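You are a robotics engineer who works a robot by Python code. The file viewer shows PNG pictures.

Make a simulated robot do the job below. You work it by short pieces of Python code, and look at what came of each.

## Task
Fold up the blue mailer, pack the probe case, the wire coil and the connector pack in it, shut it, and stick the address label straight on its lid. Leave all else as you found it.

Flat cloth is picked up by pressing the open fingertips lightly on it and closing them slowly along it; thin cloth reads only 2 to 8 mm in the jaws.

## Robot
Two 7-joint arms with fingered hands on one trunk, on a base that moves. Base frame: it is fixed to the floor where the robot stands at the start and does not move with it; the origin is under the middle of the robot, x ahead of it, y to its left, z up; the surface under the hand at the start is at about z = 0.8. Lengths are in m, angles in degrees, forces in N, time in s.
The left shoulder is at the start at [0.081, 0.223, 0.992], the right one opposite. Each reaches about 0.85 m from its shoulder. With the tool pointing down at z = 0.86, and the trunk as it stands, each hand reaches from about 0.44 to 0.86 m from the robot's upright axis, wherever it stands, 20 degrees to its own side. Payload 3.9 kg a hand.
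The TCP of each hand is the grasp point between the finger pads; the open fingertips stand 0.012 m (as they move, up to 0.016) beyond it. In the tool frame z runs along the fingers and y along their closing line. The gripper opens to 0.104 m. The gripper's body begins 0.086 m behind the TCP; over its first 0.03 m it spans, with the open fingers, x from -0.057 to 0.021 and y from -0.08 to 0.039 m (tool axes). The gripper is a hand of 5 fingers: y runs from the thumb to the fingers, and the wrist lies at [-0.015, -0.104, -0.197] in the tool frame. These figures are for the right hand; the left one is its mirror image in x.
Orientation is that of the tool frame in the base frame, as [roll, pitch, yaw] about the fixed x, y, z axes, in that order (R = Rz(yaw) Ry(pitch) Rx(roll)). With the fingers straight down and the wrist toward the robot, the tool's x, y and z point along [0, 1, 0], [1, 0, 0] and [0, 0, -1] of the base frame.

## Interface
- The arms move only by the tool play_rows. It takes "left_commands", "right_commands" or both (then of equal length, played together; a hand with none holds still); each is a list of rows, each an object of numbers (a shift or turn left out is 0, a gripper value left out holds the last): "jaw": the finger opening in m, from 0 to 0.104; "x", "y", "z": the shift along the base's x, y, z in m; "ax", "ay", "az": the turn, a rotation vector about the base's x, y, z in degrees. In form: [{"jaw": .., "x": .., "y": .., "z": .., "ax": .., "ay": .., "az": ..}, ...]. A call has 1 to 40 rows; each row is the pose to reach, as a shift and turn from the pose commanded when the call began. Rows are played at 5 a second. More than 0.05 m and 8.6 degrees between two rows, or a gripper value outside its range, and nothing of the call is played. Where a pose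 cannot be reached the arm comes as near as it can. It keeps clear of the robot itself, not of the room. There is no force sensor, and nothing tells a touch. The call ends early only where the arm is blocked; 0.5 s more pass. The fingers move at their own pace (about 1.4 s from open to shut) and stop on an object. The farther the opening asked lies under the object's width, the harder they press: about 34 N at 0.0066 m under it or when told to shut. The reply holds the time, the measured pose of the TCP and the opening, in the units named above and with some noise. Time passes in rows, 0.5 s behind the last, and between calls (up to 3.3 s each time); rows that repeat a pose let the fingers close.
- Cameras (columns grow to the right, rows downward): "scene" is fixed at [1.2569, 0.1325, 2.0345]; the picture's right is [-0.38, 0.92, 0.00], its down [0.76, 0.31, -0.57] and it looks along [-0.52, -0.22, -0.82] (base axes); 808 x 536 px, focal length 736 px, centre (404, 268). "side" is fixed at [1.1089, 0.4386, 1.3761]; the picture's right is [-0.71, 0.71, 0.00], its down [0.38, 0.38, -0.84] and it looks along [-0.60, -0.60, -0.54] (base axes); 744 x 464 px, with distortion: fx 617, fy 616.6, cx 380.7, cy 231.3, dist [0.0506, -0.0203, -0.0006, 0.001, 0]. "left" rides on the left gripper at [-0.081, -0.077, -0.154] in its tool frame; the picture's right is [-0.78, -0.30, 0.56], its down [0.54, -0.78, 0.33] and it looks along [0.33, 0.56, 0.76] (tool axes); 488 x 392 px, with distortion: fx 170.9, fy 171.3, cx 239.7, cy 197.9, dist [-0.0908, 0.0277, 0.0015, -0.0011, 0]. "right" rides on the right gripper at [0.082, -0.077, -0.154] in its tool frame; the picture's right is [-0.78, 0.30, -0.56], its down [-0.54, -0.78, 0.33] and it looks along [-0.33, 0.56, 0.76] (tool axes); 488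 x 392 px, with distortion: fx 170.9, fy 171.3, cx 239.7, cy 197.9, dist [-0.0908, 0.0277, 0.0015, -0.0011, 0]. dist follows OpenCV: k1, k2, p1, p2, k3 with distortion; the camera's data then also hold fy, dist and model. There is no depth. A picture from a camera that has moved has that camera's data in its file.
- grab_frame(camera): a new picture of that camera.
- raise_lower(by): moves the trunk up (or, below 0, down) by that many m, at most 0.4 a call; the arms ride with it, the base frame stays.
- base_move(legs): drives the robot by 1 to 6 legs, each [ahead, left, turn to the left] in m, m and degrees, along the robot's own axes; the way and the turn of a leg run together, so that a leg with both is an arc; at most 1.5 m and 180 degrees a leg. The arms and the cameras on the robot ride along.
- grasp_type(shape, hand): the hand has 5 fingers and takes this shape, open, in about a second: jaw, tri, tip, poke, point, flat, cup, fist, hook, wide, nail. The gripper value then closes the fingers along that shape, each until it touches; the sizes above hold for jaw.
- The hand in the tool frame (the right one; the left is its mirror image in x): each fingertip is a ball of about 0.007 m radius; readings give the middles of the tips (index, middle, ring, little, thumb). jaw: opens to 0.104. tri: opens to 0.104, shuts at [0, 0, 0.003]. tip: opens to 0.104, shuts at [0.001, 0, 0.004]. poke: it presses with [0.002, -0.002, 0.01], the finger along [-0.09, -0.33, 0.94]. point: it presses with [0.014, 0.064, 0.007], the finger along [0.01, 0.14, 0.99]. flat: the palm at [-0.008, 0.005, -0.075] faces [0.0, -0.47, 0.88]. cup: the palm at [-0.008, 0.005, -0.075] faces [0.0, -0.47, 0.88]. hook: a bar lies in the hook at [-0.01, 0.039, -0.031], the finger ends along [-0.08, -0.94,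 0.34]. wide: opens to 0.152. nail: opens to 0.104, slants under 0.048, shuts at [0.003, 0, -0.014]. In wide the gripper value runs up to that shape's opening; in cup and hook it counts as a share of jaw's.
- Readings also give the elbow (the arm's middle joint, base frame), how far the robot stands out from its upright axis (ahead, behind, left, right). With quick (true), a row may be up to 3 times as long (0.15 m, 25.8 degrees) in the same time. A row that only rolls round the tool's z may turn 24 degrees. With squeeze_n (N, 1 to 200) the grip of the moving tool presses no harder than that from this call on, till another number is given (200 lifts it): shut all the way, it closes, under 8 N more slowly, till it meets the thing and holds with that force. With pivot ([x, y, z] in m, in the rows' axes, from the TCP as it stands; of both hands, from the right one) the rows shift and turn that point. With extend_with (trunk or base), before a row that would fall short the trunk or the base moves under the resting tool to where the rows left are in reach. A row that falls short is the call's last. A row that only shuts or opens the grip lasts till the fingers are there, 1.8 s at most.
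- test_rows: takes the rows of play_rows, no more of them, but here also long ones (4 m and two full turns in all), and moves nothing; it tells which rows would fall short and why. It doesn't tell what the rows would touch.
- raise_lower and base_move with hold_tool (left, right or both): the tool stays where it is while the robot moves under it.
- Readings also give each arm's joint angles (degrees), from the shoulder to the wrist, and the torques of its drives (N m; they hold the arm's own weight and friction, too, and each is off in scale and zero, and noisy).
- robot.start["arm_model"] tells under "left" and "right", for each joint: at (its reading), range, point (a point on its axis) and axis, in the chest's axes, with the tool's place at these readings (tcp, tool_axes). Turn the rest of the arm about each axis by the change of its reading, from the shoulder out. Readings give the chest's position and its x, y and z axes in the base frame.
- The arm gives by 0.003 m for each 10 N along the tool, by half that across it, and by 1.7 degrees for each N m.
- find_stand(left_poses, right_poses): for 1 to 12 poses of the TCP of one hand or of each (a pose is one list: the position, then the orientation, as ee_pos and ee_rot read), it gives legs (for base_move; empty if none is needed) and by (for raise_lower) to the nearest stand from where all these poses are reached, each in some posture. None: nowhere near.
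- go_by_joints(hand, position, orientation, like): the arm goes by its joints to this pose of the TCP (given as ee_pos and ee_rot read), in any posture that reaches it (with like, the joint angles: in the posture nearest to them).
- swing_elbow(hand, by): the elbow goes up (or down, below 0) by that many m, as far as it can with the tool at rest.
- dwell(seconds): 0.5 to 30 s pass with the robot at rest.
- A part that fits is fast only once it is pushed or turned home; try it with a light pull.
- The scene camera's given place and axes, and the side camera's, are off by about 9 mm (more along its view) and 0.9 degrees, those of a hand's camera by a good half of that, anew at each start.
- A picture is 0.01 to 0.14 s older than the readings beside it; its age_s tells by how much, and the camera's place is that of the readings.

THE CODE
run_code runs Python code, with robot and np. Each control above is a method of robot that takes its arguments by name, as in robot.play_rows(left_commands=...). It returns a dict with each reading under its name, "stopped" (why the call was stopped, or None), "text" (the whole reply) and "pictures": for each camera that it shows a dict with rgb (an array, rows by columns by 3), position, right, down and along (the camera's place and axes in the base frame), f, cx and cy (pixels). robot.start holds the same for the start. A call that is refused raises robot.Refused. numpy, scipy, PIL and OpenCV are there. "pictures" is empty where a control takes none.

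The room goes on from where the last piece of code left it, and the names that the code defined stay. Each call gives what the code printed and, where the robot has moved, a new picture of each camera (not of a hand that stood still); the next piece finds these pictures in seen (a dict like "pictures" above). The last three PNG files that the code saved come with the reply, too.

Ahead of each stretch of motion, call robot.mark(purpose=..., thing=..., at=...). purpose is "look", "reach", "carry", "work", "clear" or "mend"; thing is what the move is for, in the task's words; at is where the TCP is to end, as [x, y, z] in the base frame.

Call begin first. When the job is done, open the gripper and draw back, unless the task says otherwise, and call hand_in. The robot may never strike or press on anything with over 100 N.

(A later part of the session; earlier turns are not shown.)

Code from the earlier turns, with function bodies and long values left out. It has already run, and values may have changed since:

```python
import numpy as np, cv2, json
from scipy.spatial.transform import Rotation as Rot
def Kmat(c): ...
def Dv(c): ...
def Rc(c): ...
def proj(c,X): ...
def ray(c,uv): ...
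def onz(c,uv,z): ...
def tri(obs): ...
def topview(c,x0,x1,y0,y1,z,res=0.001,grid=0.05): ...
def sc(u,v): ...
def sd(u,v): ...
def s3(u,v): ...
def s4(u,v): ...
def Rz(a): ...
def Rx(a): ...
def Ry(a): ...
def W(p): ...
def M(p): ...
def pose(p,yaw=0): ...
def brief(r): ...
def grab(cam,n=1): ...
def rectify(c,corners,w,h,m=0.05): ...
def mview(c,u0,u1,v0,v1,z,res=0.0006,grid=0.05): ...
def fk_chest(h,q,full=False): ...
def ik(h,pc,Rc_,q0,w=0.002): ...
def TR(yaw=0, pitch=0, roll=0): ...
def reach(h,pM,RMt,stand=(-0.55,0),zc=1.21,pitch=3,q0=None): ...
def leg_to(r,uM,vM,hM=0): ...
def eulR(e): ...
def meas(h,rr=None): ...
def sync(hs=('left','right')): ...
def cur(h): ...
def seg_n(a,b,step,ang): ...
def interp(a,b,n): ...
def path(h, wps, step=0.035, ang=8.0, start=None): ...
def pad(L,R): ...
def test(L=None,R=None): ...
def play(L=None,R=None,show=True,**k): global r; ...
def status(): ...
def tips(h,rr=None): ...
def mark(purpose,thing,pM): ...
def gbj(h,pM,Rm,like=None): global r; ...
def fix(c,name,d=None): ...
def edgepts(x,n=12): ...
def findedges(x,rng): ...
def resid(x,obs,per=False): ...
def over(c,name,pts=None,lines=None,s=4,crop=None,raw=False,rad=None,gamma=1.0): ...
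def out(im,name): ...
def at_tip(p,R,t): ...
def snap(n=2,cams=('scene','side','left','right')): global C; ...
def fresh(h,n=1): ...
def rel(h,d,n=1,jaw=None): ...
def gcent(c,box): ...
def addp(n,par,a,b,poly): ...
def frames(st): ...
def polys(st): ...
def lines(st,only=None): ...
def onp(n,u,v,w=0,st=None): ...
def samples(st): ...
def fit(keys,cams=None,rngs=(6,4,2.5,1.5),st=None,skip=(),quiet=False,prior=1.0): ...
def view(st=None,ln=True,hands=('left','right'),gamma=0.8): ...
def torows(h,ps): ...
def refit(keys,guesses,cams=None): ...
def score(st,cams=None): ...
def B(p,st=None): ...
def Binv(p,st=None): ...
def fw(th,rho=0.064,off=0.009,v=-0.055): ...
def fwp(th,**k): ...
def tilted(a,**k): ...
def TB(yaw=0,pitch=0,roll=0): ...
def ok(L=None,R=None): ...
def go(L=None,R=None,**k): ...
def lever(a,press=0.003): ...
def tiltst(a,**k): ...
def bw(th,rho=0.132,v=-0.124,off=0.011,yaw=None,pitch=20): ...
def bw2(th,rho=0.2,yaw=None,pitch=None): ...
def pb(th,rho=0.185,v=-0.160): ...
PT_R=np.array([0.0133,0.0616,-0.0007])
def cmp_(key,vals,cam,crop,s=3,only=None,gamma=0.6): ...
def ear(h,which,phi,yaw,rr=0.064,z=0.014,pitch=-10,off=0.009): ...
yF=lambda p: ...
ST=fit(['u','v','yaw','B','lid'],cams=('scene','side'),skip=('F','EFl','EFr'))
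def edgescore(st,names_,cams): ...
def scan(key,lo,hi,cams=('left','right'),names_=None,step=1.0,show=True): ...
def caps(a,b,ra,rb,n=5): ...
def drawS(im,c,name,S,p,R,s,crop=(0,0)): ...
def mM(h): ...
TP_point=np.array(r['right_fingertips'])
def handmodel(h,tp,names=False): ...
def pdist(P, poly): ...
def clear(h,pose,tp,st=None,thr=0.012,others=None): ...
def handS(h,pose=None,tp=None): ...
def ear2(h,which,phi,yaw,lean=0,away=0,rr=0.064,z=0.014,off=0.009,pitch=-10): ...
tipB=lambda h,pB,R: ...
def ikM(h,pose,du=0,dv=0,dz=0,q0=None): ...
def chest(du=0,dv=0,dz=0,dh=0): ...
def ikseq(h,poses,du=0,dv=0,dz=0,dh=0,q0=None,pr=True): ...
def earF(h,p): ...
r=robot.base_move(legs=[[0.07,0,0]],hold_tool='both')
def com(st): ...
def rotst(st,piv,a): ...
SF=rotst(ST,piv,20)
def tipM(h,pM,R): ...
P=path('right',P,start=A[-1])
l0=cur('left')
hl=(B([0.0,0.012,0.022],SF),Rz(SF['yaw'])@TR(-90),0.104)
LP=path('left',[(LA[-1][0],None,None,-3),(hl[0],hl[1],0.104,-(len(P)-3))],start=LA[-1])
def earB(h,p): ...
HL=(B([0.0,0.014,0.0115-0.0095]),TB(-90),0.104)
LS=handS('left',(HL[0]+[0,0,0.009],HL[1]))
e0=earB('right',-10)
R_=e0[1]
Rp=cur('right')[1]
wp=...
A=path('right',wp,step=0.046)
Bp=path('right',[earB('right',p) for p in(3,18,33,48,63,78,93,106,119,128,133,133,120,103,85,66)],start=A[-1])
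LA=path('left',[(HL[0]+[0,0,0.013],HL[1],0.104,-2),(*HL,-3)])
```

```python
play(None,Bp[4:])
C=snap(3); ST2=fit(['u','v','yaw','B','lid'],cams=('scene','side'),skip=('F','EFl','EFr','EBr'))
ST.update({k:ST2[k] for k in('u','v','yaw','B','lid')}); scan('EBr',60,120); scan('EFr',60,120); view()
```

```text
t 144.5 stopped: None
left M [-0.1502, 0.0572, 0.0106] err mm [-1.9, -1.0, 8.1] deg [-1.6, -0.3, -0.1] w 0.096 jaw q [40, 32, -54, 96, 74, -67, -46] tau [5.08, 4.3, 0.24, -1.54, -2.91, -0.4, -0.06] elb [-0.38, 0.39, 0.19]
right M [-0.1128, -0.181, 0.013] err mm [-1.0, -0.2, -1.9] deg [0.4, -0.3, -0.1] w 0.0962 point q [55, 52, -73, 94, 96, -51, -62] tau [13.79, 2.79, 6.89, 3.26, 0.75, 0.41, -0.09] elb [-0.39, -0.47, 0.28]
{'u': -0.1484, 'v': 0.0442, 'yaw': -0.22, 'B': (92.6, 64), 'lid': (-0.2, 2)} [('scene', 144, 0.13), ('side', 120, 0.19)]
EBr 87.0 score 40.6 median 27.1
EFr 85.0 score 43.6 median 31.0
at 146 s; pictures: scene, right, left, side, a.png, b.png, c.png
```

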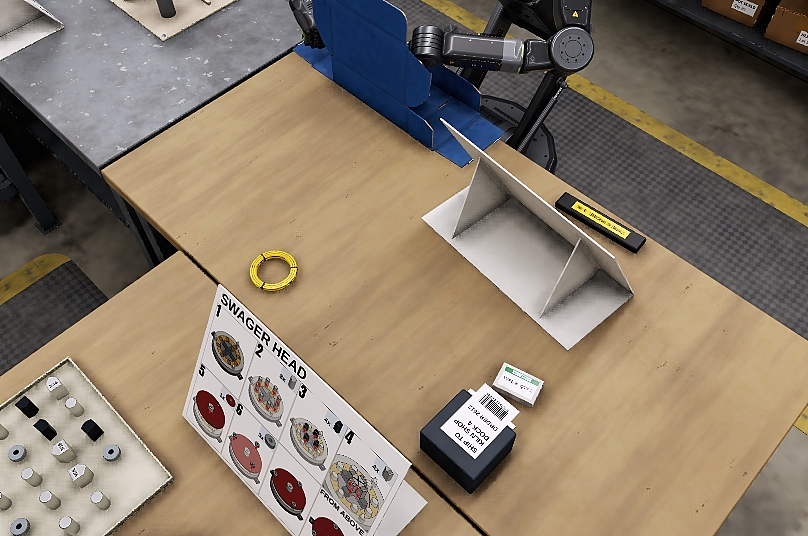

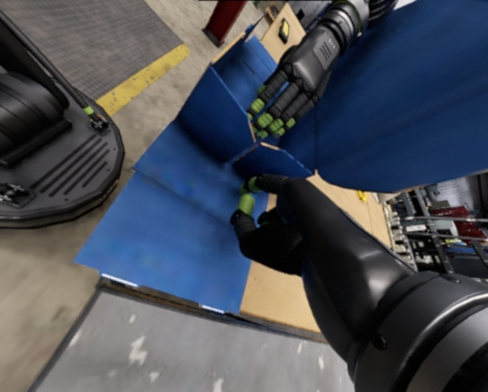

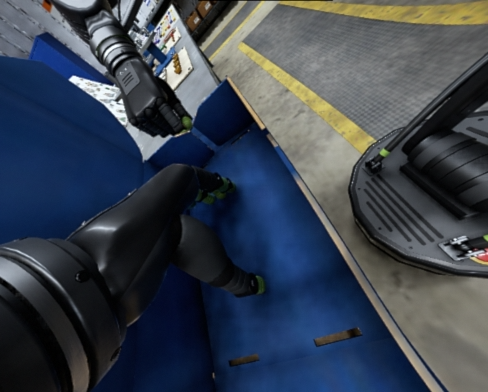

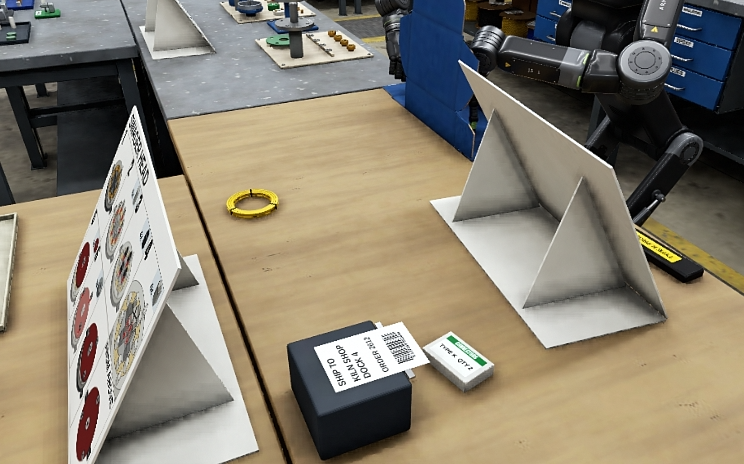

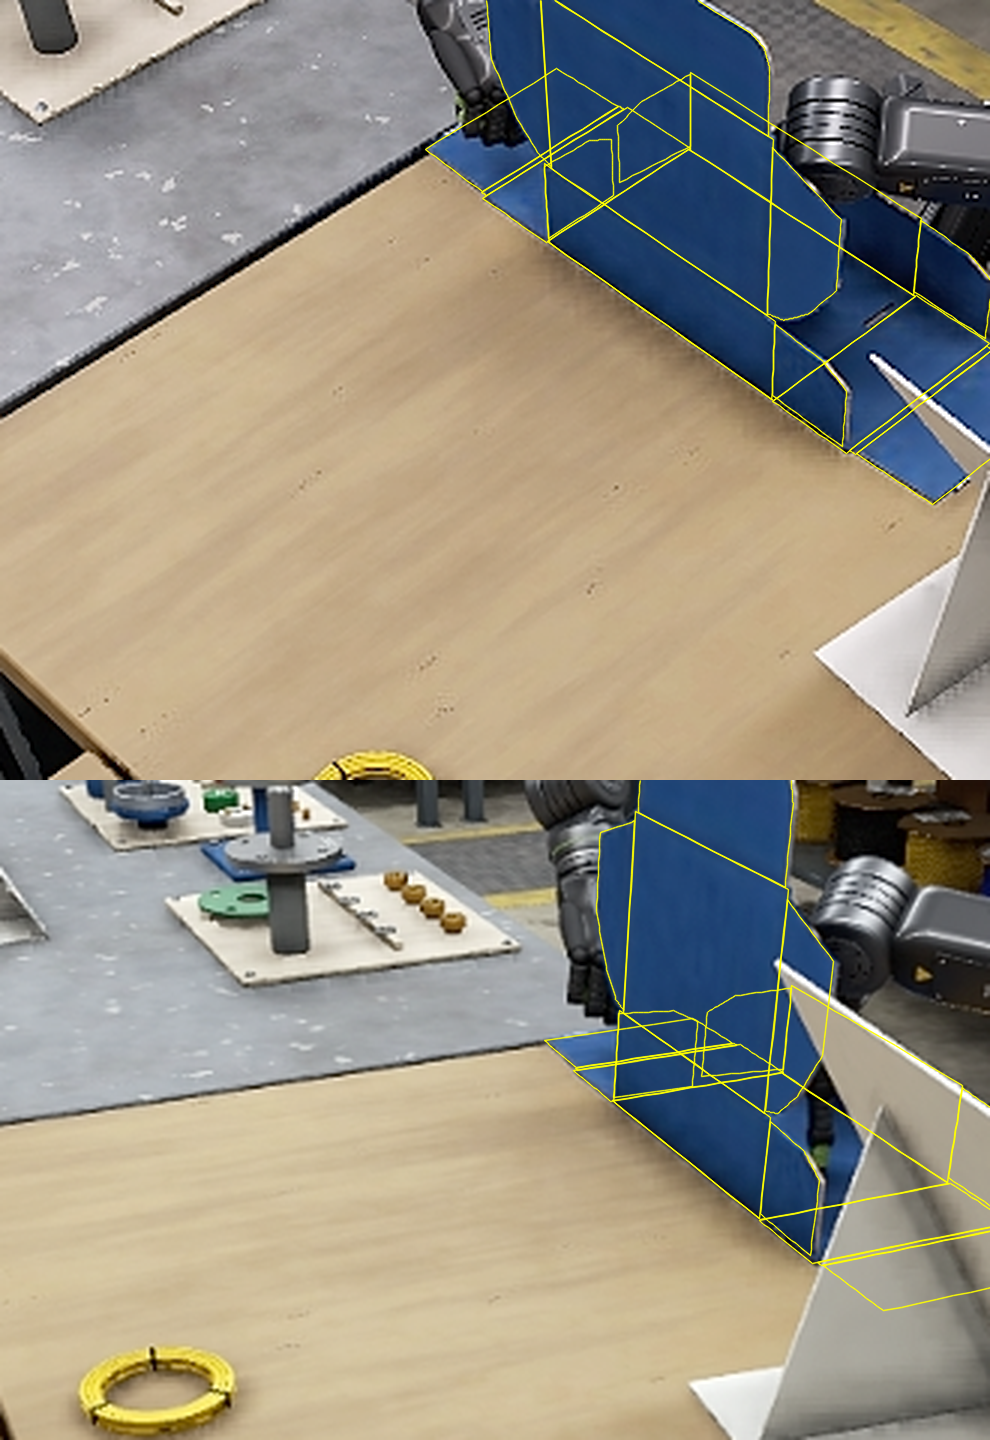

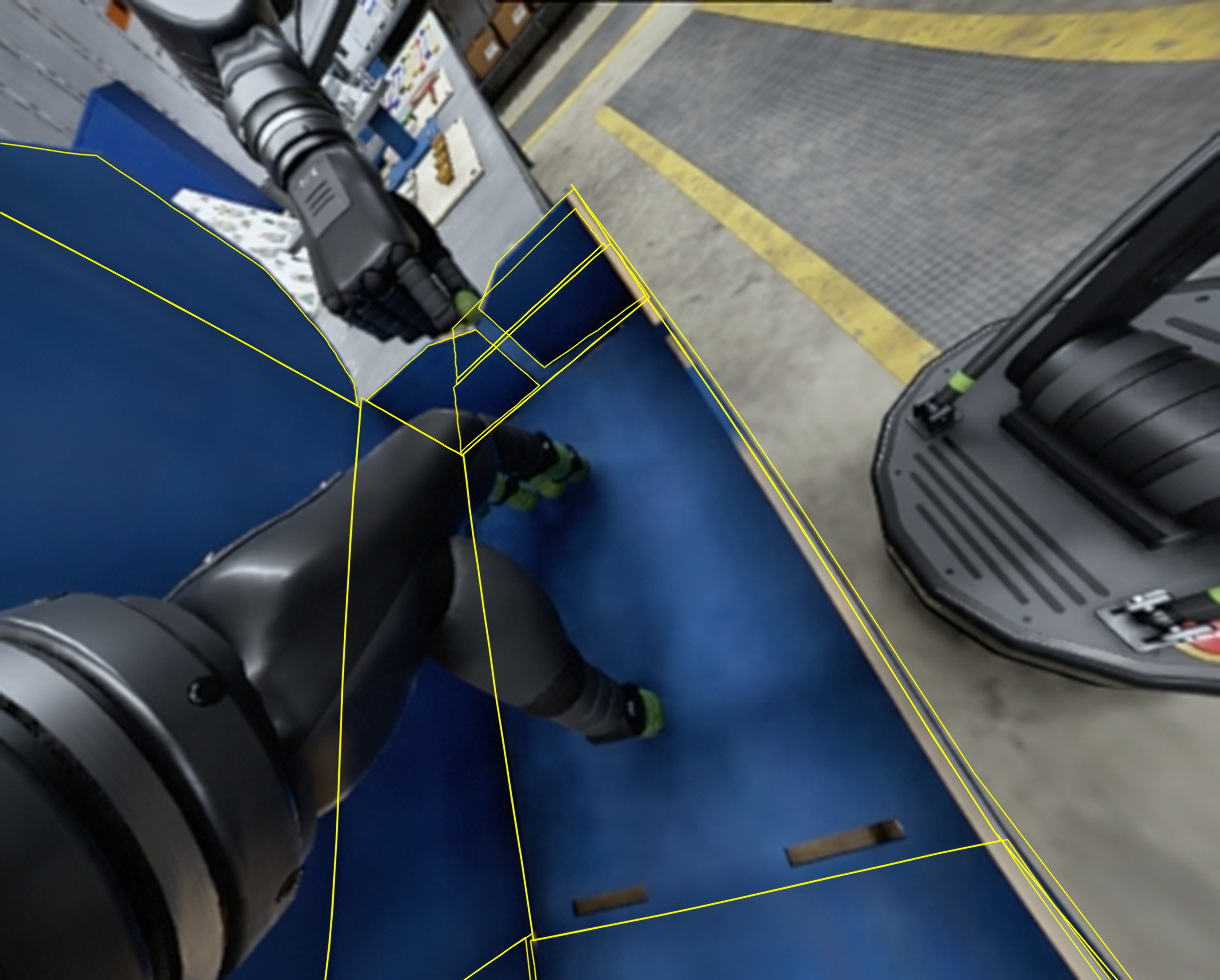

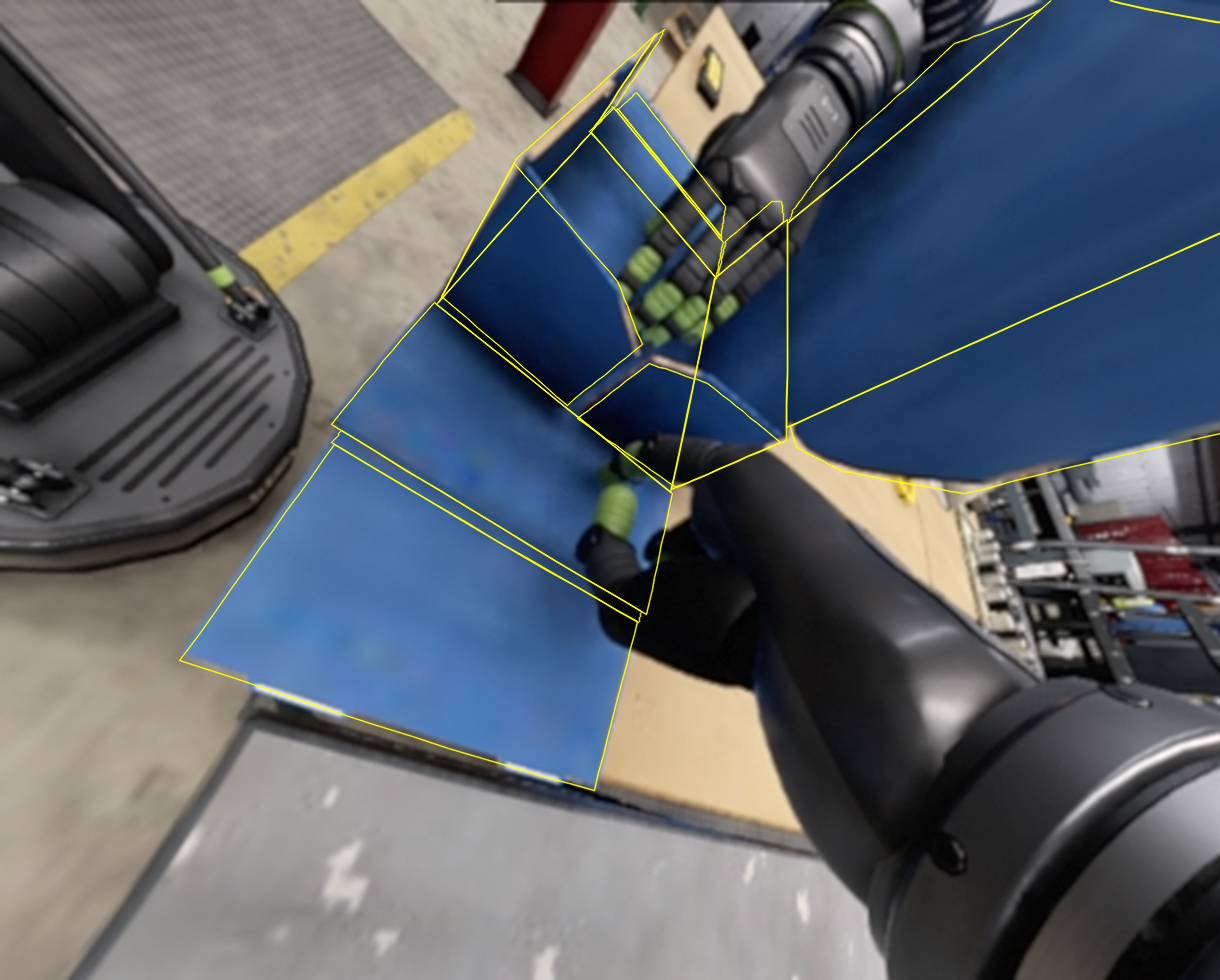

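```python
def Bview(c,name,u0,u1,v0,v1,zz,res=0.0002):
    cc=fix(c,name); us=np.arange(u1,u0,-res); vs=np.arange(v1,v0,-res); U,V=np.meshgrid(us,vs,indexing='ij')
    R_,t_=frames(ST)['base']; P=np.c_[U.ravel(),V.ravel(),np.full(U.size,zz)]@R_.T+t_
    uv=proj(cc,W(P)).astype(np.float32); im=cv2.remap(c['rgb'],uv[:,0].reshape(U.shape),uv[:,1].reshape(U.shape),cv2.INTER_CUBIC)
    im=(255*(im/255.)**0.7).astype(np.uint8).copy()
    for u in np.arange(np.ceil(u0/0.01)*0.01,u1,0.01):
        y=int((u1-u)/res); cv2.line(im,(0,y),(im.shape[1],y),(255,255,0),1); cv2.putText(im,'%.0f'%(u*1000),(2,y-2),0,0.4,(255,255,0),1)
    for v in np.arange(np.ceil(v0/0.02)*0.02,v1,0.02):
        x=int((v1-v)/res); cv2.line(im,(x,0),(x,8),(255,255,0),1); cv2.putText(im,'%.0f'%(v*1000),(x+2,18),0,0.4,(255,255,0),1)
    return im
a=[Bview(C[k],k,-0.105,-0.06,-0.15,0.15,0.0765,0.0002) for k in('left','right','scene')]
out(np.vstack(a),'a.png')
a=[Bview(C[k],k,-0.1,0.1,-0.3,0.0,0.0,0.0003) for k in('right',)]
out(np.vstack(a),'b.png')
a=[Bview(C[k],k,-0.1,0.1,0.0,0.3,0.0,0.0003) for k in('left',)]
out(np.vstack(a),'c.png')
```

```text
at 146 s; pictures: a.png, b.png, c.png
```

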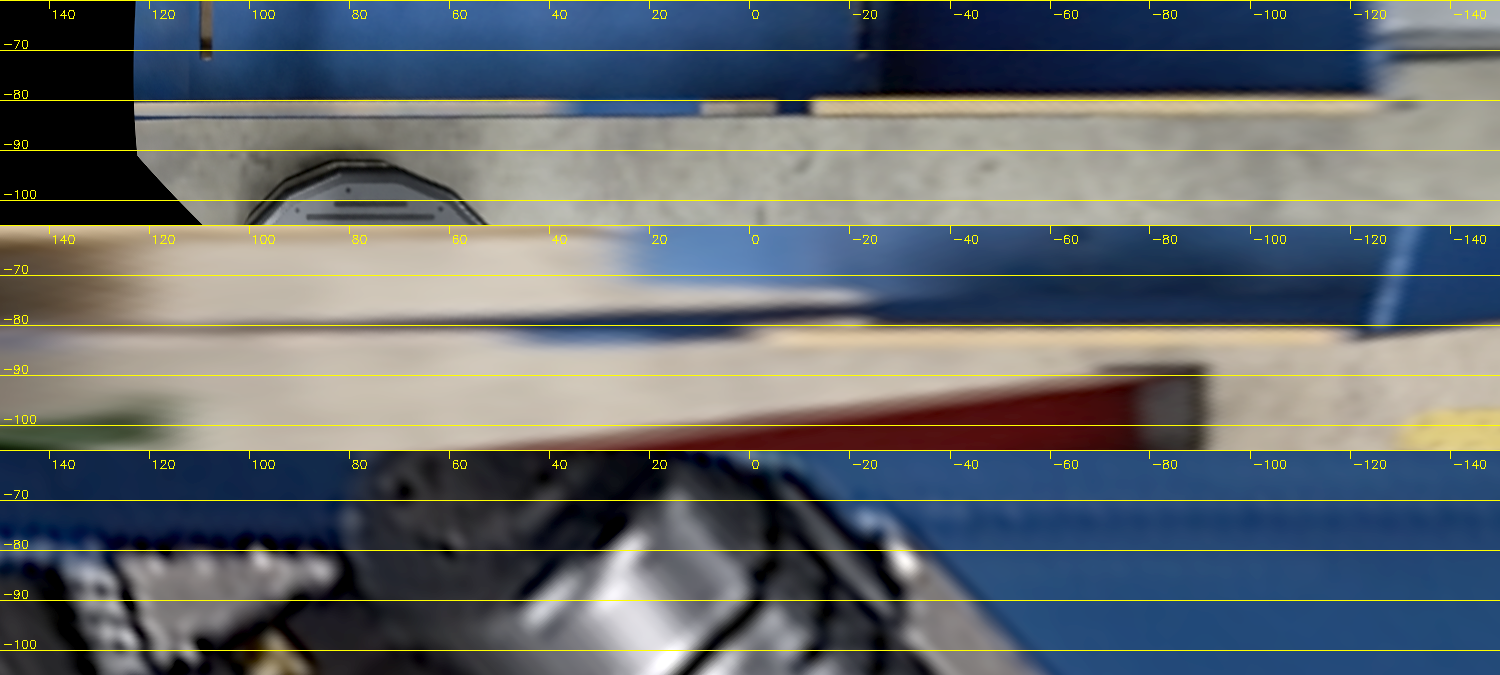

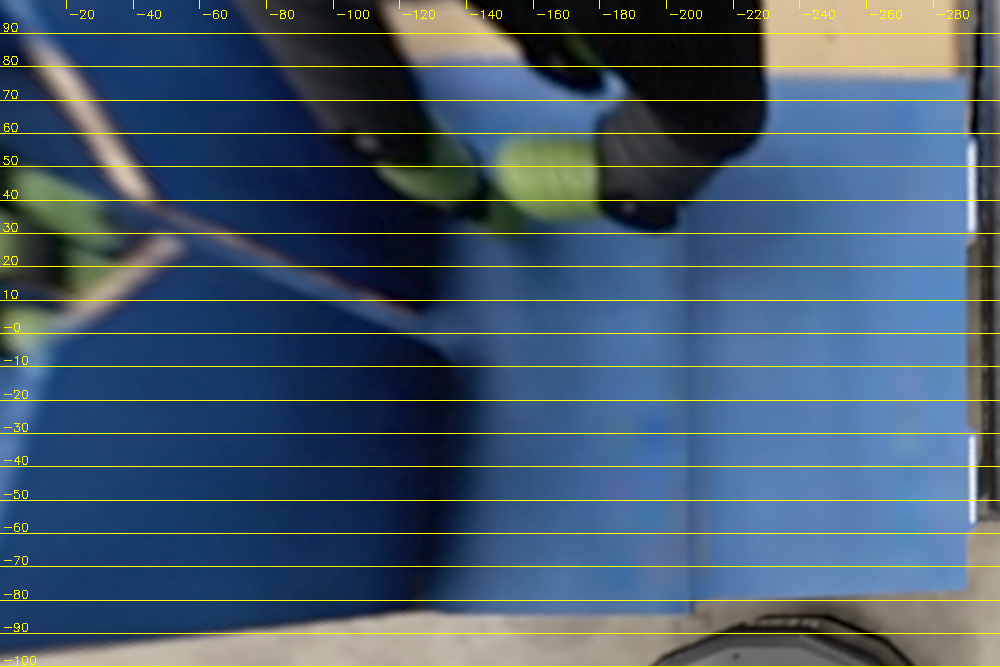

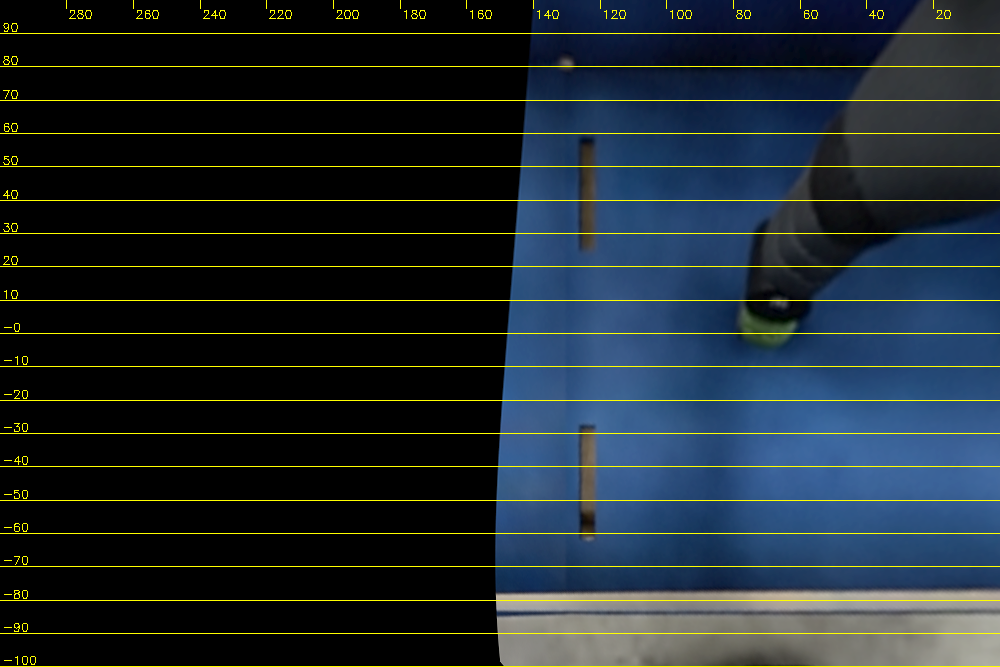

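```python
ST['F']=90.0
def Ra(h,b,yaw=90,pitch=-8):
    s=-1 if h=='right' else 1
    return Rz(ST['yaw'])@Ry(-b)@TR(-s*yaw,pitch)
print(np.round(Ra('right',80)@np.array([0.01,0.14,0.99]),2))
h='right'
N1=path(h,[tipB(h,[0.012,-0.185,0.05],Ra(h,22)),tipB(h,[0.03,-0.16,0.108],Ra(h,52)),tipB(h,[0.06,-0.133,0.125],Ra(h,70))],step=0.045,ang=8.3)
N2=path(h,[(*tipB(h,[0.109,-0.133,0.121],Ra(h,72)),-4),(*tipB(h,[0.109,-0.133,0.121],Ra(h,72)),-1),(*tipB(h,[0.05,-0.145,0.123],Ra(h,72)),-3)],start=N1[-1])
HL=(B([-0.003,0.045,0.0115-0.009]),TB(-90),0.08); LS=handS('left',(HL[0]+[0,0,0.008],HL[1]))
for a in N1: print(np.round(Binv(a[0]+a[1]@PT_R),3),clear(h,a,TP_point,others={'L':LS}))
print(clear(h,N2[3],TP_point,{**ST,'B':75,'lid':-3},others={'L':LS}))
N3=path(h,[tipB(h,[-0.06,-0.22,0.06],Ra(h,76)),tipB(h,[-0.098,-0.25,0.015],Ra(h,80)),tipB(h,[-0.096,-0.255,-0.013],Ra(h,80)),tipB(h,[-0.066,-0.255,-0.0135],Ra(h,80))],start=N2[-1],step=0.045)
for a in N3: print(np.round(Binv(a[0]+a[1]@PT_R),3),clear(h,a,TP_point))
print(len(N1),len(N2),len(N3)); o=ikseq(h,N1+N2+N3); print(o[::3].round()); print(ok(None,N1+N2+N3))
```

```text
[ 0.98 -0.   -0.18]
[ 0.021 -0.17   0.026] []
[ 0.017 -0.177  0.038] []
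[ 0.012 -0.185  0.05 ] []
[ 0.016 -0.179  0.064] []
[ 0.021 -0.173  0.079] []
[ 0.025 -0.166  0.093] []
[ 0.03  -0.16   0.108] []
[ 0.04  -0.151  0.113] []
[ 0.05  -0.142  0.119] []
[ 0.06  -0.133  0.125] ['Wr:iT 9']
['lid:iT 7', 'Wr:iT -0']
[ 0.023 -0.164  0.107] []
[-0.005 -0.183  0.091] []
[-0.032 -0.201  0.076] []
[-0.06 -0.22  0.06] []
[-0.079 -0.235  0.037] []
[-0.098 -0.25   0.015] []
[-0.096 -0.255 -0.013] []
[-0.066 -0.255 -0.014] ['Ir:i2 0']
10 8 8
right max err 0 mm 0.0 deg qmin [-33, 52, -74, 101, -120, -49, -56] qmax [56, 66, -18, 131, 88, -16, 71]
[[  56.   55.  -74.  101.   88.  -49.  -56.    0.    0.]
 [  54.   63.  -72.  120.   61.  -43.  -40.    0.    0.]
 [  41.   65.  -63.  131.   23.  -39.  -23.    0.    0.]
 [  28.   56.  -56.  129.   -8.  -36.  -18.    0.    0.]
 [  31.   53.  -57.  122.   -6.  -32.  -19.    0.    0.]
 [  29.   54.  -56.  123.   -8.  -31.  -18.    0.    0.]
 [  10.   61.  -47.  131.  -25.  -29.   -8.    0.    0.]
 [ -33.   60.  -18.  129.  -84.  -16.   37.    0.    0.]
 [ -28.   63.  -35.  112. -120.  -37.   69.    0.    0.]]
True
at 148 s; pictures: scene, side
```

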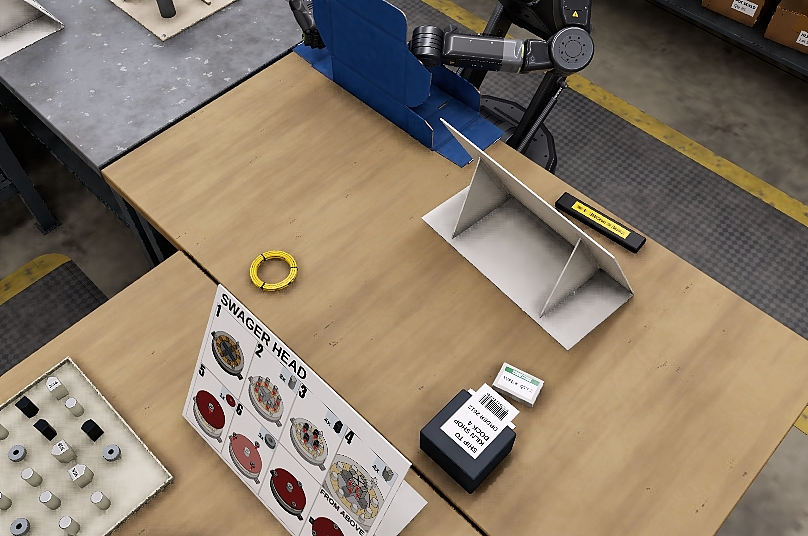

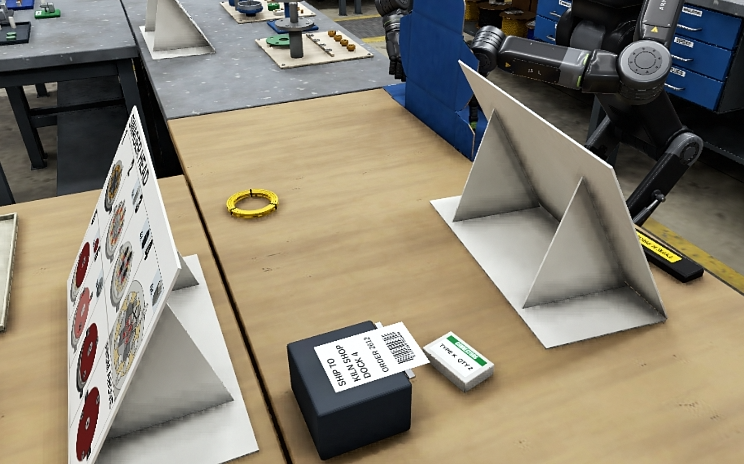

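```python
def Rb(h,b,psi=0,rho=0):
    s=-1 if h=='right' else 1
    R=Ry(-b)@TR(-s*90,-8); f=Ry(-b)@np.array([0,0,-1.])
    return Rz(ST['yaw']-s*psi)@Rot.from_rotvec(f*np.radians(-s*rho)).as_matrix()@R
for b in(72,80):
  for psi in(0,15,30):
    for rho in(-25,0,25):
        R_=Rb(h,b,psi,rho); Rn=Rb(h,70,psi,rho)
        pth=path(h,[tipB(h,[0.06,-0.133,0.125],Rn),tipB(h,[-0.06,-0.22,0.06],R_),tipB(h,[-0.096,-0.255,-0.013],R_),tipB(h,[-0.066,-0.255,-0.0135],R_)],step=0.045)
        o=ikseq(h,pth,pr=False); print(b,psi,rho,np.round(R_[:,1],2),'q6max %.0f'%o[:,5].max(),o[-1,:7].round(),'q4max %.0f'%o[:,3].max(),clear(h,pth[-1],TP_point),clear(h,tipB(h,[0.109,-0.133,0.121],Rn),TP_point,{**ST,'B':75,'lid':-3}))
```

```text
72 0 -25 [ 0.01  0.9  -0.44] q6max -30 [ 14.  76. -73. 126. -58. -30.   8.] q4max 139 ['Ir:i2 -2'] ['lid:iT 7', 'Wr:iT -0']
72 0 0 [ 0.14  0.99 -0.04] q6max 15 [-37.  39.  -3. 115. -41.  12. -14.] q4max 132 ['Ir:i2 -2'] ['lid:iT 7', 'Wr:iT -0']
72 0 25 [0.27 0.9  0.36] q6max 30 [-35.  29.  -1. 104. -16.  27. -24.] q4max 125 ['Ir:i2 -2'] ['lid:iT 7', 'Wr:iT -0']
72 15 -25 [-0.23  0.87 -0.44] q6max 3 [-19.  71. -27. 119. -15.   3. -45.] q4max 133 ['Ir:i2 -2'] ['lid:iT 7', 'Wr:iT -0']
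72 15 0 [-0.12  0.99 -0.04] q6max 24 [-20.  66. -28. 108.  16.  22. -58.] q4max 124 ['Ir:i2 -2'] ['lid:iT 7', 'Wr:iT -0']
72 15 25 [0.02 0.93 0.36] q6max 41 [-18.  59. -33.  97.  24.  39. -47.] q4max 118 ['Ir:i2 -2'] ['lid:iT 7', 'Wr:iT -0']
72 30 -25 [-0.44  0.78 -0.44] q6max -14 [ -19.   34.    9.  112.   90.  -60. -172.] q4max 124 ['Ir:tT -4'] ['lid:iT 7', 'Wr:iT -0']
72 30 0 [-0.38  0.93 -0.04] q6max -22 [ -16.   25.   16.   98.  103.  -71. -170.] q4max 114 ['Ir:i2 -3'] ['lid:iT 7', 'Wr:iT -0']
72 30 25 [-0.22  0.91  0.36] q6max -20 [ -17.   32.    5.   87.  130.  -62. -170.] q4max 107 ['Ir:i2 -3'] ['lid:iT 7', 'Wr:iT -0']
80 0 -25 [ 0.07  0.9  -0.44] q6max -37 [ 10.  74. -74. 122. -76. -37.  17.] q4max 138 ['Ir:i2 0'] ['lid:iT 7', 'Wr:iT -0']
80 0 0 [ 0.14  0.99 -0.02] q6max 27 [-36.  29.   2. 110. -39.  23. -27.] q4max 131 ['Ir:i2 0'] ['lid:iT 7', 'Wr:iT -0']
80 0 25 [0.21 0.9  0.39] q6max 41 [-33.  24.   0.  97. -17.  38. -30.] q4max 124 ['Ir:i2 0'] ['lid:iT 7', 'Wr:iT -0']
80 15 -25 [-0.17  0.88 -0.44] q6max 12 [-29.  61. -16. 115. -11.  11. -59.] q4max 131 ['Ir:i2 0'] ['lid:iT 7', 'Wr:iT -0']
80 15 0 [-0.12  0.99 -0.02] q6max 33 [-22.  61. -26. 103.  14.  31. -64.] q4max 123 ['Ir:i2 0'] ['lid:iT 7', 'Wr:iT -0']
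80 15 25 [-0.03  0.92  0.39] q6max 51 [-16.  54. -34.  90.  21.  49. -50.] q4max 117 ['Ir:i2 0'] ['lid:iT 7', 'Wr:iT -0']
80 30 -25 [-0.39  0.81 -0.44] q6max -14 [ -21.   32.   10.  115.   90.  -58. -172.] q4max 122 ['Ir:tT -7'] ['lid:iT 7', 'Wr:iT -0']
80 30 0 [-0.37  0.93 -0.02] q6max -22 [  -8.    6.   34.   97.   90.  -92. -172.] q4max 112 ['Ir:i2 -0'] ['lid:iT 7', 'Wr:iT -0']
80 30 25 [-0.26  0.88  0.39] q6max -20 [ -11.   15.   22.   80.  115.  -82. -171.] q4max 107 ['Ir:i2 -0'] ['lid:iT 7', 'Wr:iT -0']
at 148 s; pictures: none, as the robot has not moved
```

```python
N1=path(h,[tipB(h,[0.012,-0.185,0.05],Rb(h,22,0,-4)),tipB(h,[0.03,-0.16,0.108],Rb(h,52,0,-12)),tipB(h,[0.06,-0.133,0.125],Rb(h,70,0,-18))],step=0.045,ang=8.3)
Rn=Rb(h,72,0,-20)
N2=path(h,[(*tipB(h,[0.109,-0.133,0.121],Rn),-4),(*tipB(h,[0.109,-0.133,0.121],Rn),-1),(*tipB(h,[0.05,-0.145,0.123],Rn),-3)],start=N1[-1])
for a in N1: print(np.round(Binv(a[0]+a[1]@PT_R),3),clear(h,a,TP_point,others={'L':LS}))
l0=cur('left')
LA=path('left',[(l0[0]+[-0.002,0,0.016],None,None,-3),(HL[0]+[0,0,0.015],HL[1],0.08,-3),(*HL,-3)])
print(len(N1),len(LA))
mark('work','lid of the mailer (ease it back)',N2[3][0])
go(LA,N1+N2)
C=snap(3); ST2=fit(['u','v','yaw','B','lid'],cams=('scene','side'),skip=('F','EFl','EFr','EBr'),st={**ST,'B':88})
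ST.update({k:ST2[k] for k in('u','v','yaw','B','lid')}); scan('EBr',60,120); scan('EFr',60,120); view()
```

```text
[ 0.021 -0.17   0.026] []
[ 0.016 -0.177  0.038] []
[ 0.012 -0.185  0.05 ] []
[ 0.016 -0.179  0.064] []
[ 0.02  -0.172  0.079] []
[ 0.025 -0.166  0.093] []
[ 0.03  -0.16   0.108] []
[ 0.04  -0.151  0.113] []
[ 0.05  -0.142  0.119] []
[ 0.06  -0.133  0.125] ['Wr:iT 9']
10 9
t 152.9 stopped: None
left M [-0.1492, 0.0901, 0.0108] err mm [2.0, 0.9, 7.8] deg [-0.3, -0.3, 0.4] w 0.0805 jaw q [39, 36, -52, 98, 76, -68, -48] tau [2.85, 3.64, -2.09, -1.84, -2.41, -0.37, -0.48] elb [-0.39, 0.4, 0.2]
right M [-0.0976, -0.1555, 0.1552] err mm [-1.3, -1.6, -2.5] deg [0.1, -0.1, -0.2] w 0.0 point q [43, 60, -69, 133, 3, -44, -35] tau [9.33, 3.15, 5.94, 4.03, -0.26, 0.51, -0.07] elb [-0.44, -0.49, 0.28]
{'u': -0.1483, 'v': 0.0441, 'yaw': -0.22, 'B': (84.8, 42), 'lid': (0.2, 5)} [('scene', 101, 0.21), ('side', 145, 0.2)]
EBr 89.0 score 41.6 median 21.4
EFr 85.0 score 40.9 median 24.1
at 153 s; pictures: scene, right, left, side, a.png, b.png, c.png
```

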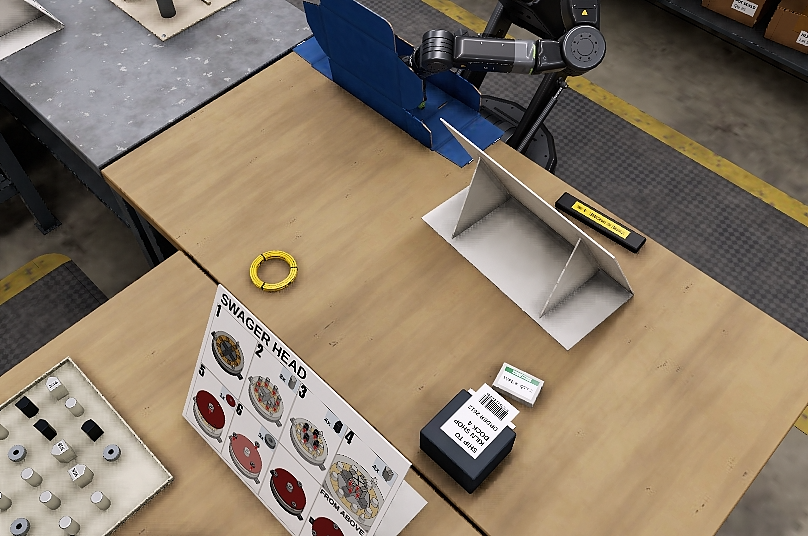

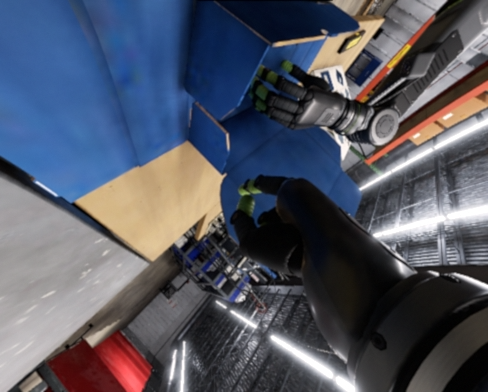

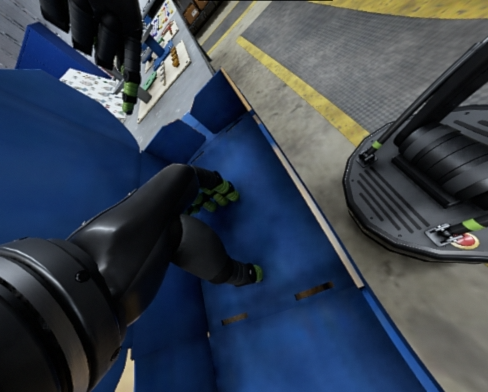

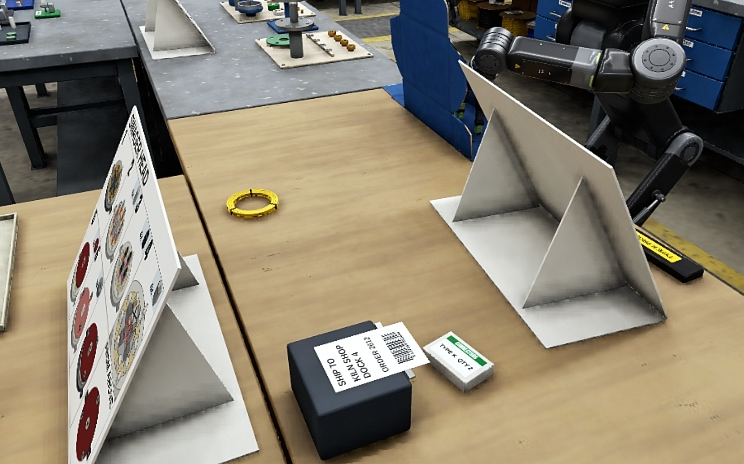

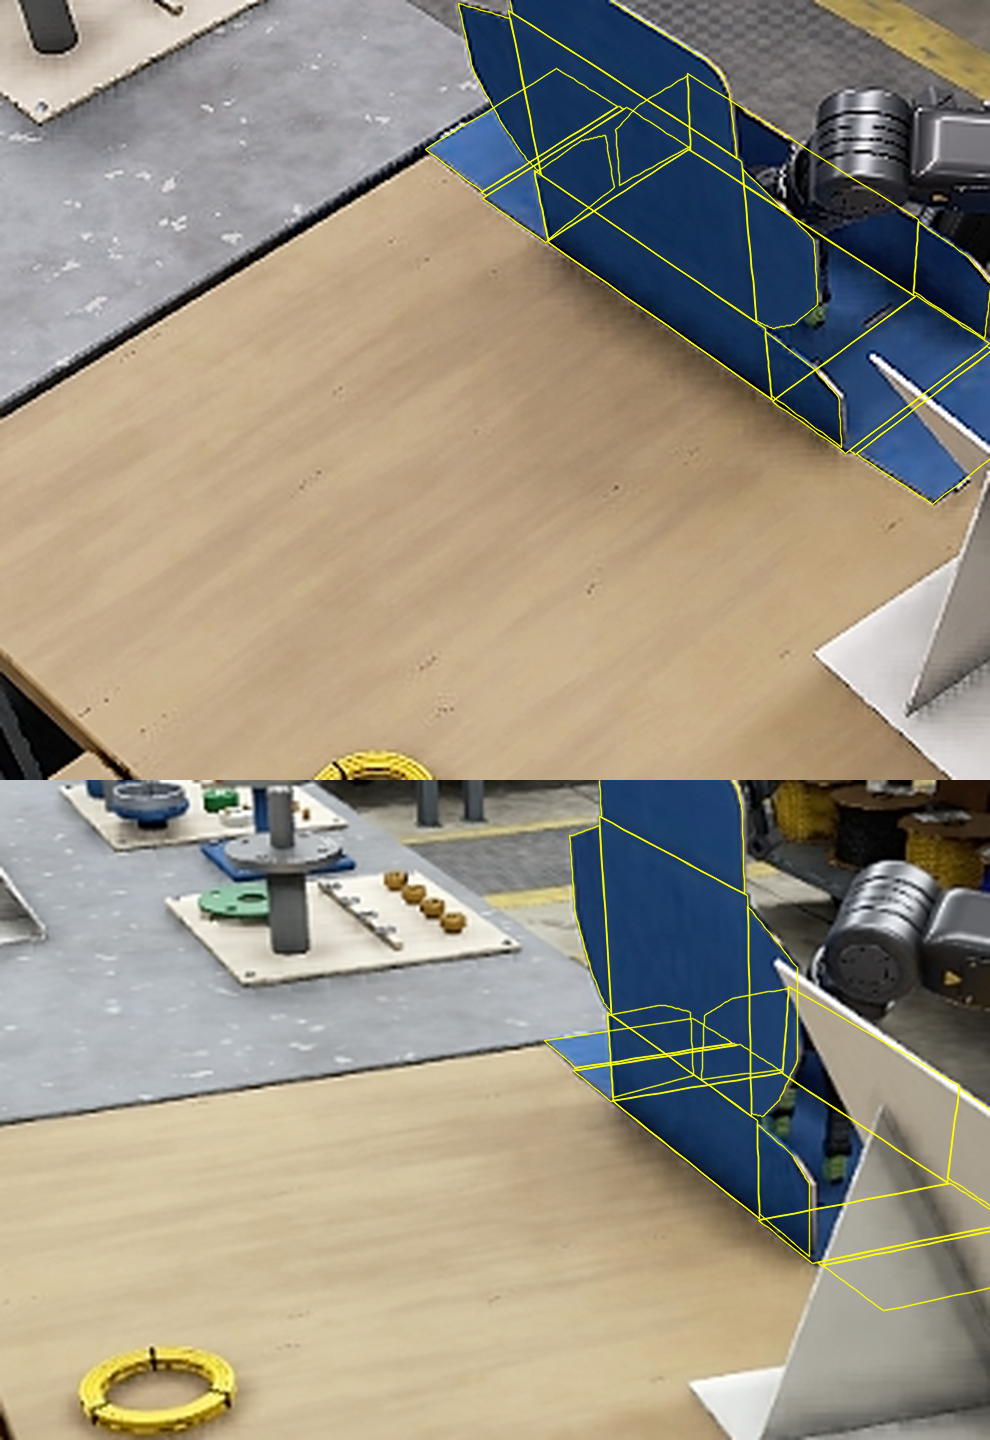

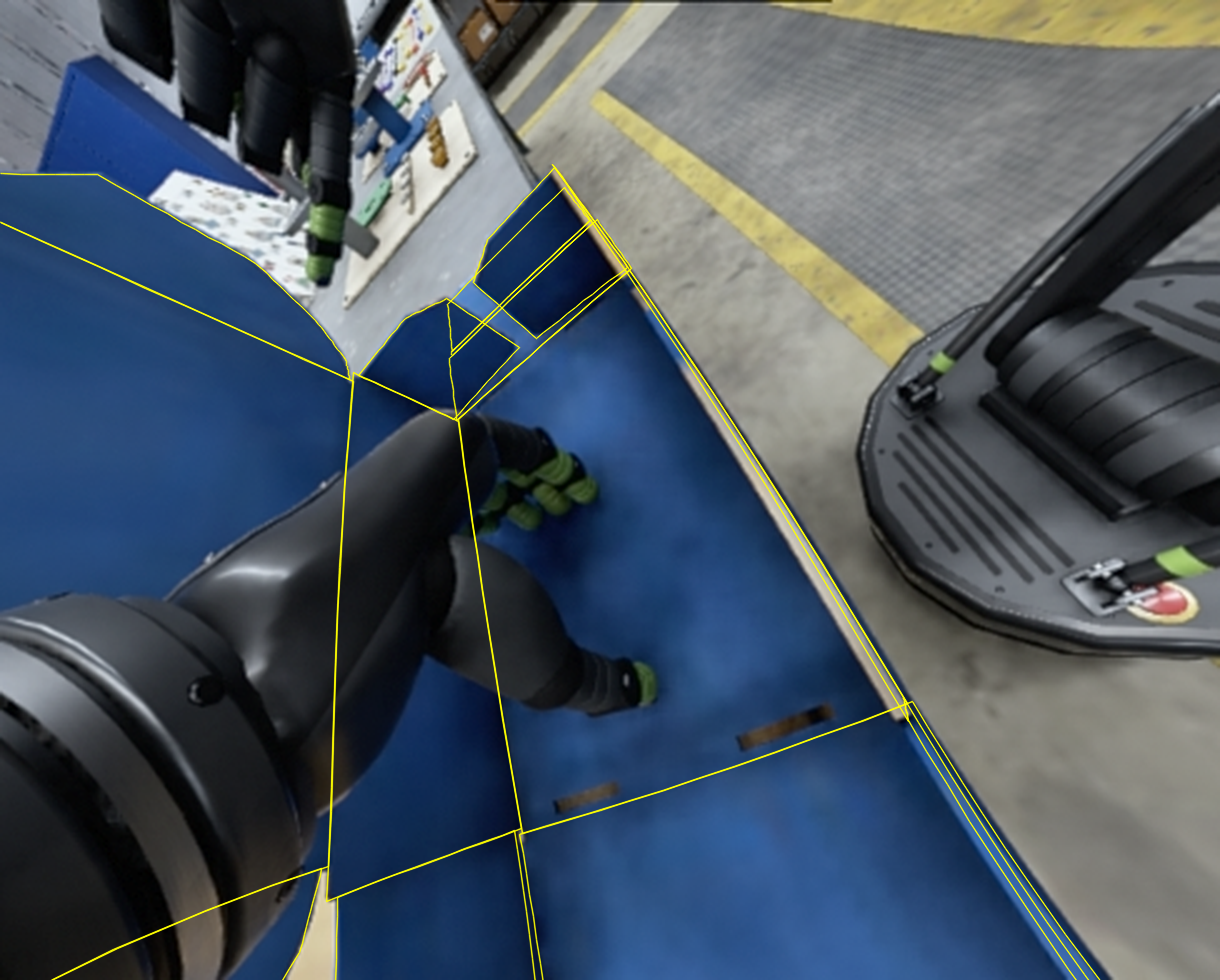

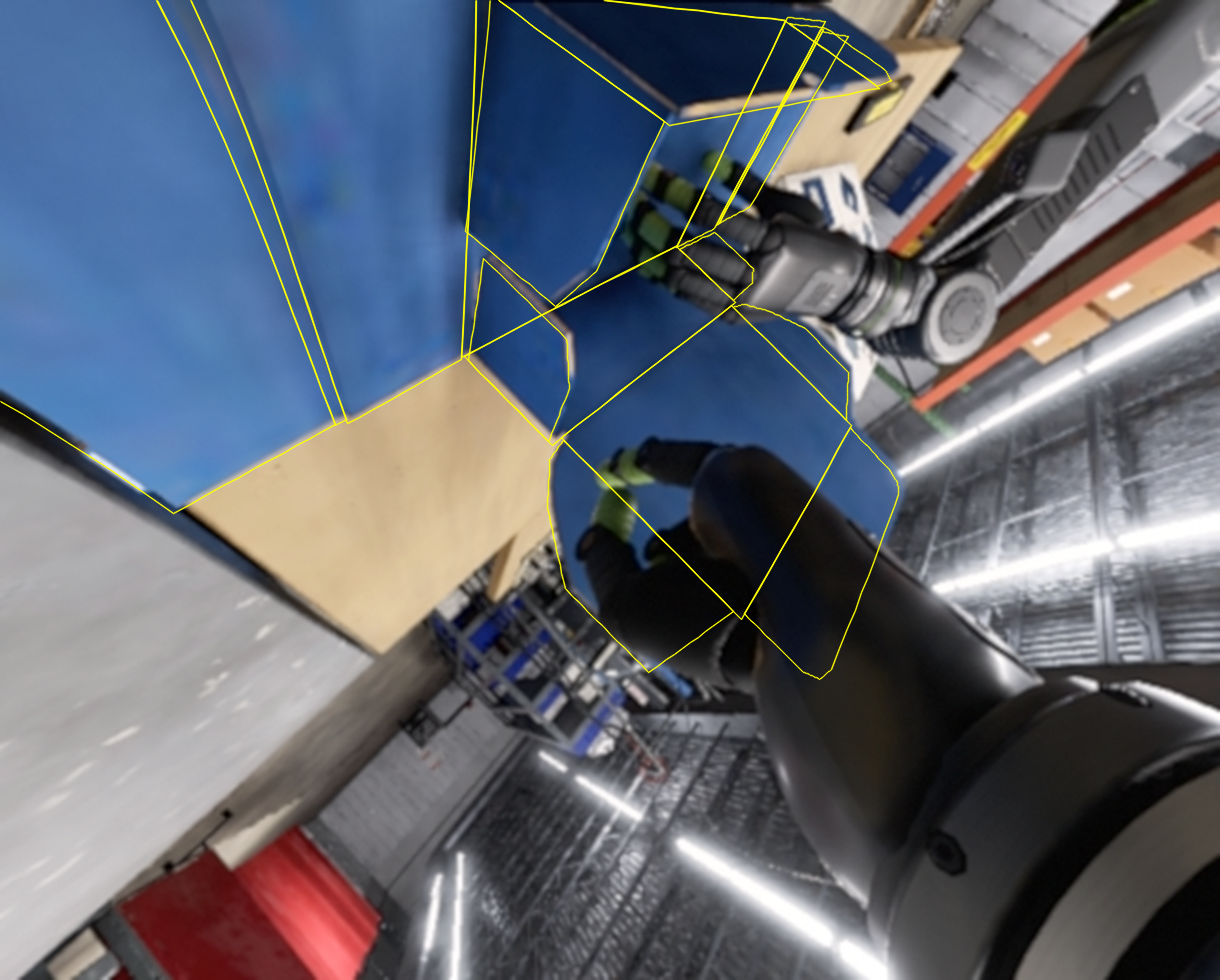

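```python
from scipy.spatial.transform import Slerp
def slp(R0,R1,t): return Slerp([0,1],Rot.from_matrix([R0,R1]))(np.clip(t,0,1)).as_matrix()
def sideS(h,S,th=0,kfrac=0.5):
    c='r' if h=='right' else 'l'; return {**ST,'S'+c:S,'K'+c:th*kfrac,'I'+c:th*(1-kfrac)}
def onflap(h,S,th,u,rr,off=0.0085):
    s=-1 if h=='right' else 1
    return onp('Ir' if s<0 else 'Il',u,s*(0.215+rr),-off,st={**sideS(h,S,th),'z':-0.0015})
def lift(h,S):
    s=-1 if h=='right' else 1
    R=slp(Rb(h,80,0,-25),TB(-s*90,15),(S-6)/82)
    u=np.interp(S,[0,14,45,88],[-0.066,-0.066,-0.04,-0.028]); rr=np.interp(S,[0,30,88],[0.04,0.04,0.052])
    return tipM(h,onflap(h,S,0,u,rr),R)
R0_=Rb(h,80,0,-25)
N3=path(h,[tipB(h,[-0.06,-0.22,0.06],R0_),tipB(h,[-0.098,-0.25,0.015],R0_),tipB(h,[-0.097,-0.255,-0.016],R0_),(*tipB(h,[-0.066,-0.255,-0.017],R0_),-2)],step=0.045)
for a in N3: print(np.round(Binv(a[0]+a[1]@PT_R),3),clear(h,a,TP_point))
LS=handS('left'); Ss=[0,6,14,22,30,38,46,54,62,70,77,83,88]
for S in Ss:
    a=lift(h,S); Sp=handS(h,a,TP_point); over_t=Sp[(Sp[:,0]+Sp[:,3])>-0.2035]
    print(S,np.round(a[0]+a[1]@PT_R,3),clear(h,a,TP_point,sideS(h,S),others={'L':LS}),'low over table',np.round((over_t[:,2]-over_t[:,3]).min(),3) if len(over_t) else None)
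LF=path(h,[lift(h,S) for S in Ss],start=N3[-1],ang=8.4)
print(len(N3),len(LF)); o=ikseq(h,N3+LF); print(o[::3].round()); print(ok(None,N3+LF))
```

```text
[ 0.022 -0.164  0.107] []
[-0.005 -0.182  0.091] []
[-0.033 -0.201  0.076] []
[-0.06 -0.22  0.06] []
[-0.079 -0.235  0.038] []
[-0.098 -0.25   0.015] []
[-0.097 -0.255 -0.016] []
[-0.082 -0.255 -0.016] ['Ir:iT 8']
[-0.066 -0.255 -0.017] ['Ir:i2 4']
0 [-0.215 -0.211 -0.01 ] ['Ir:i2 -2'] low over table None
6 [-0.215 -0.211  0.003] ['Ir:i2 -2'] low over table None
14 [-0.215 -0.209  0.02 ] ['Ir:i2 -4'] low over table None
22 [-0.209 -0.205  0.037] ['Ir:i2 -7'] low over table 0.03
30 [-0.202 -0.198  0.053] ['Ir:i2 -8'] low over table 0.046
38 [-0.195 -0.191  0.069] ['Ir:i2 -9'] low over table 0.062
46 [-0.189 -0.181  0.085] ['Ir:i2 -8'] low over table 0.077
54 [-0.187 -0.169  0.098] ['Ir:i2 -9'] low over table 0.091
62 [-0.184 -0.155  0.11 ] ['Ir:i2 -9'] low over table 0.103
70 [-0.182 -0.14   0.12 ] ['Ir:i2 -4'] low over table 0.113
77 [-0.18  -0.125  0.127] ['Ir:iT -1'] low over table 0.12
83 [-0.178 -0.111  0.132] ['Ir:iT -2'] low over table 0.125
88 [-0.177 -0.1    0.135] ['Ir:iT -2'] low over table 0.128
9 21
right max err 0 mm 0.0 deg qmin [5, 61, -82, 105, -80, -52, -71] qmax [63, 84, -68, 138, 120, -17, 18]
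[[ 36.  64. -69. 135.  -7. -42. -32.   0.   0.]
 [ 13.  77. -69. 137. -53. -39.  -5.   0.   0.]
 [  5.  75. -74. 124. -80. -41.  18.   0.   0.]
 [  9.  74. -72. 123. -75. -37.  16.   0.   0.]
 [ 13.  80. -70. 130. -58. -30.  12.   0.   0.]
 [ 27.  84. -72. 133. -19. -20.  -7.   0.   0.]
 [ 48.  83. -81. 131.  40. -18. -46.   0.   0.]
 [ 57.  80. -80. 127.  78. -27. -67.   0.   0.]
 [ 61.  75. -77. 121.  97. -37. -71.   0.   0.]
 [ 63.  67. -76. 112. 112. -47. -69.   0.   0.]]
True
at 153 s; pictures: scene, side
```

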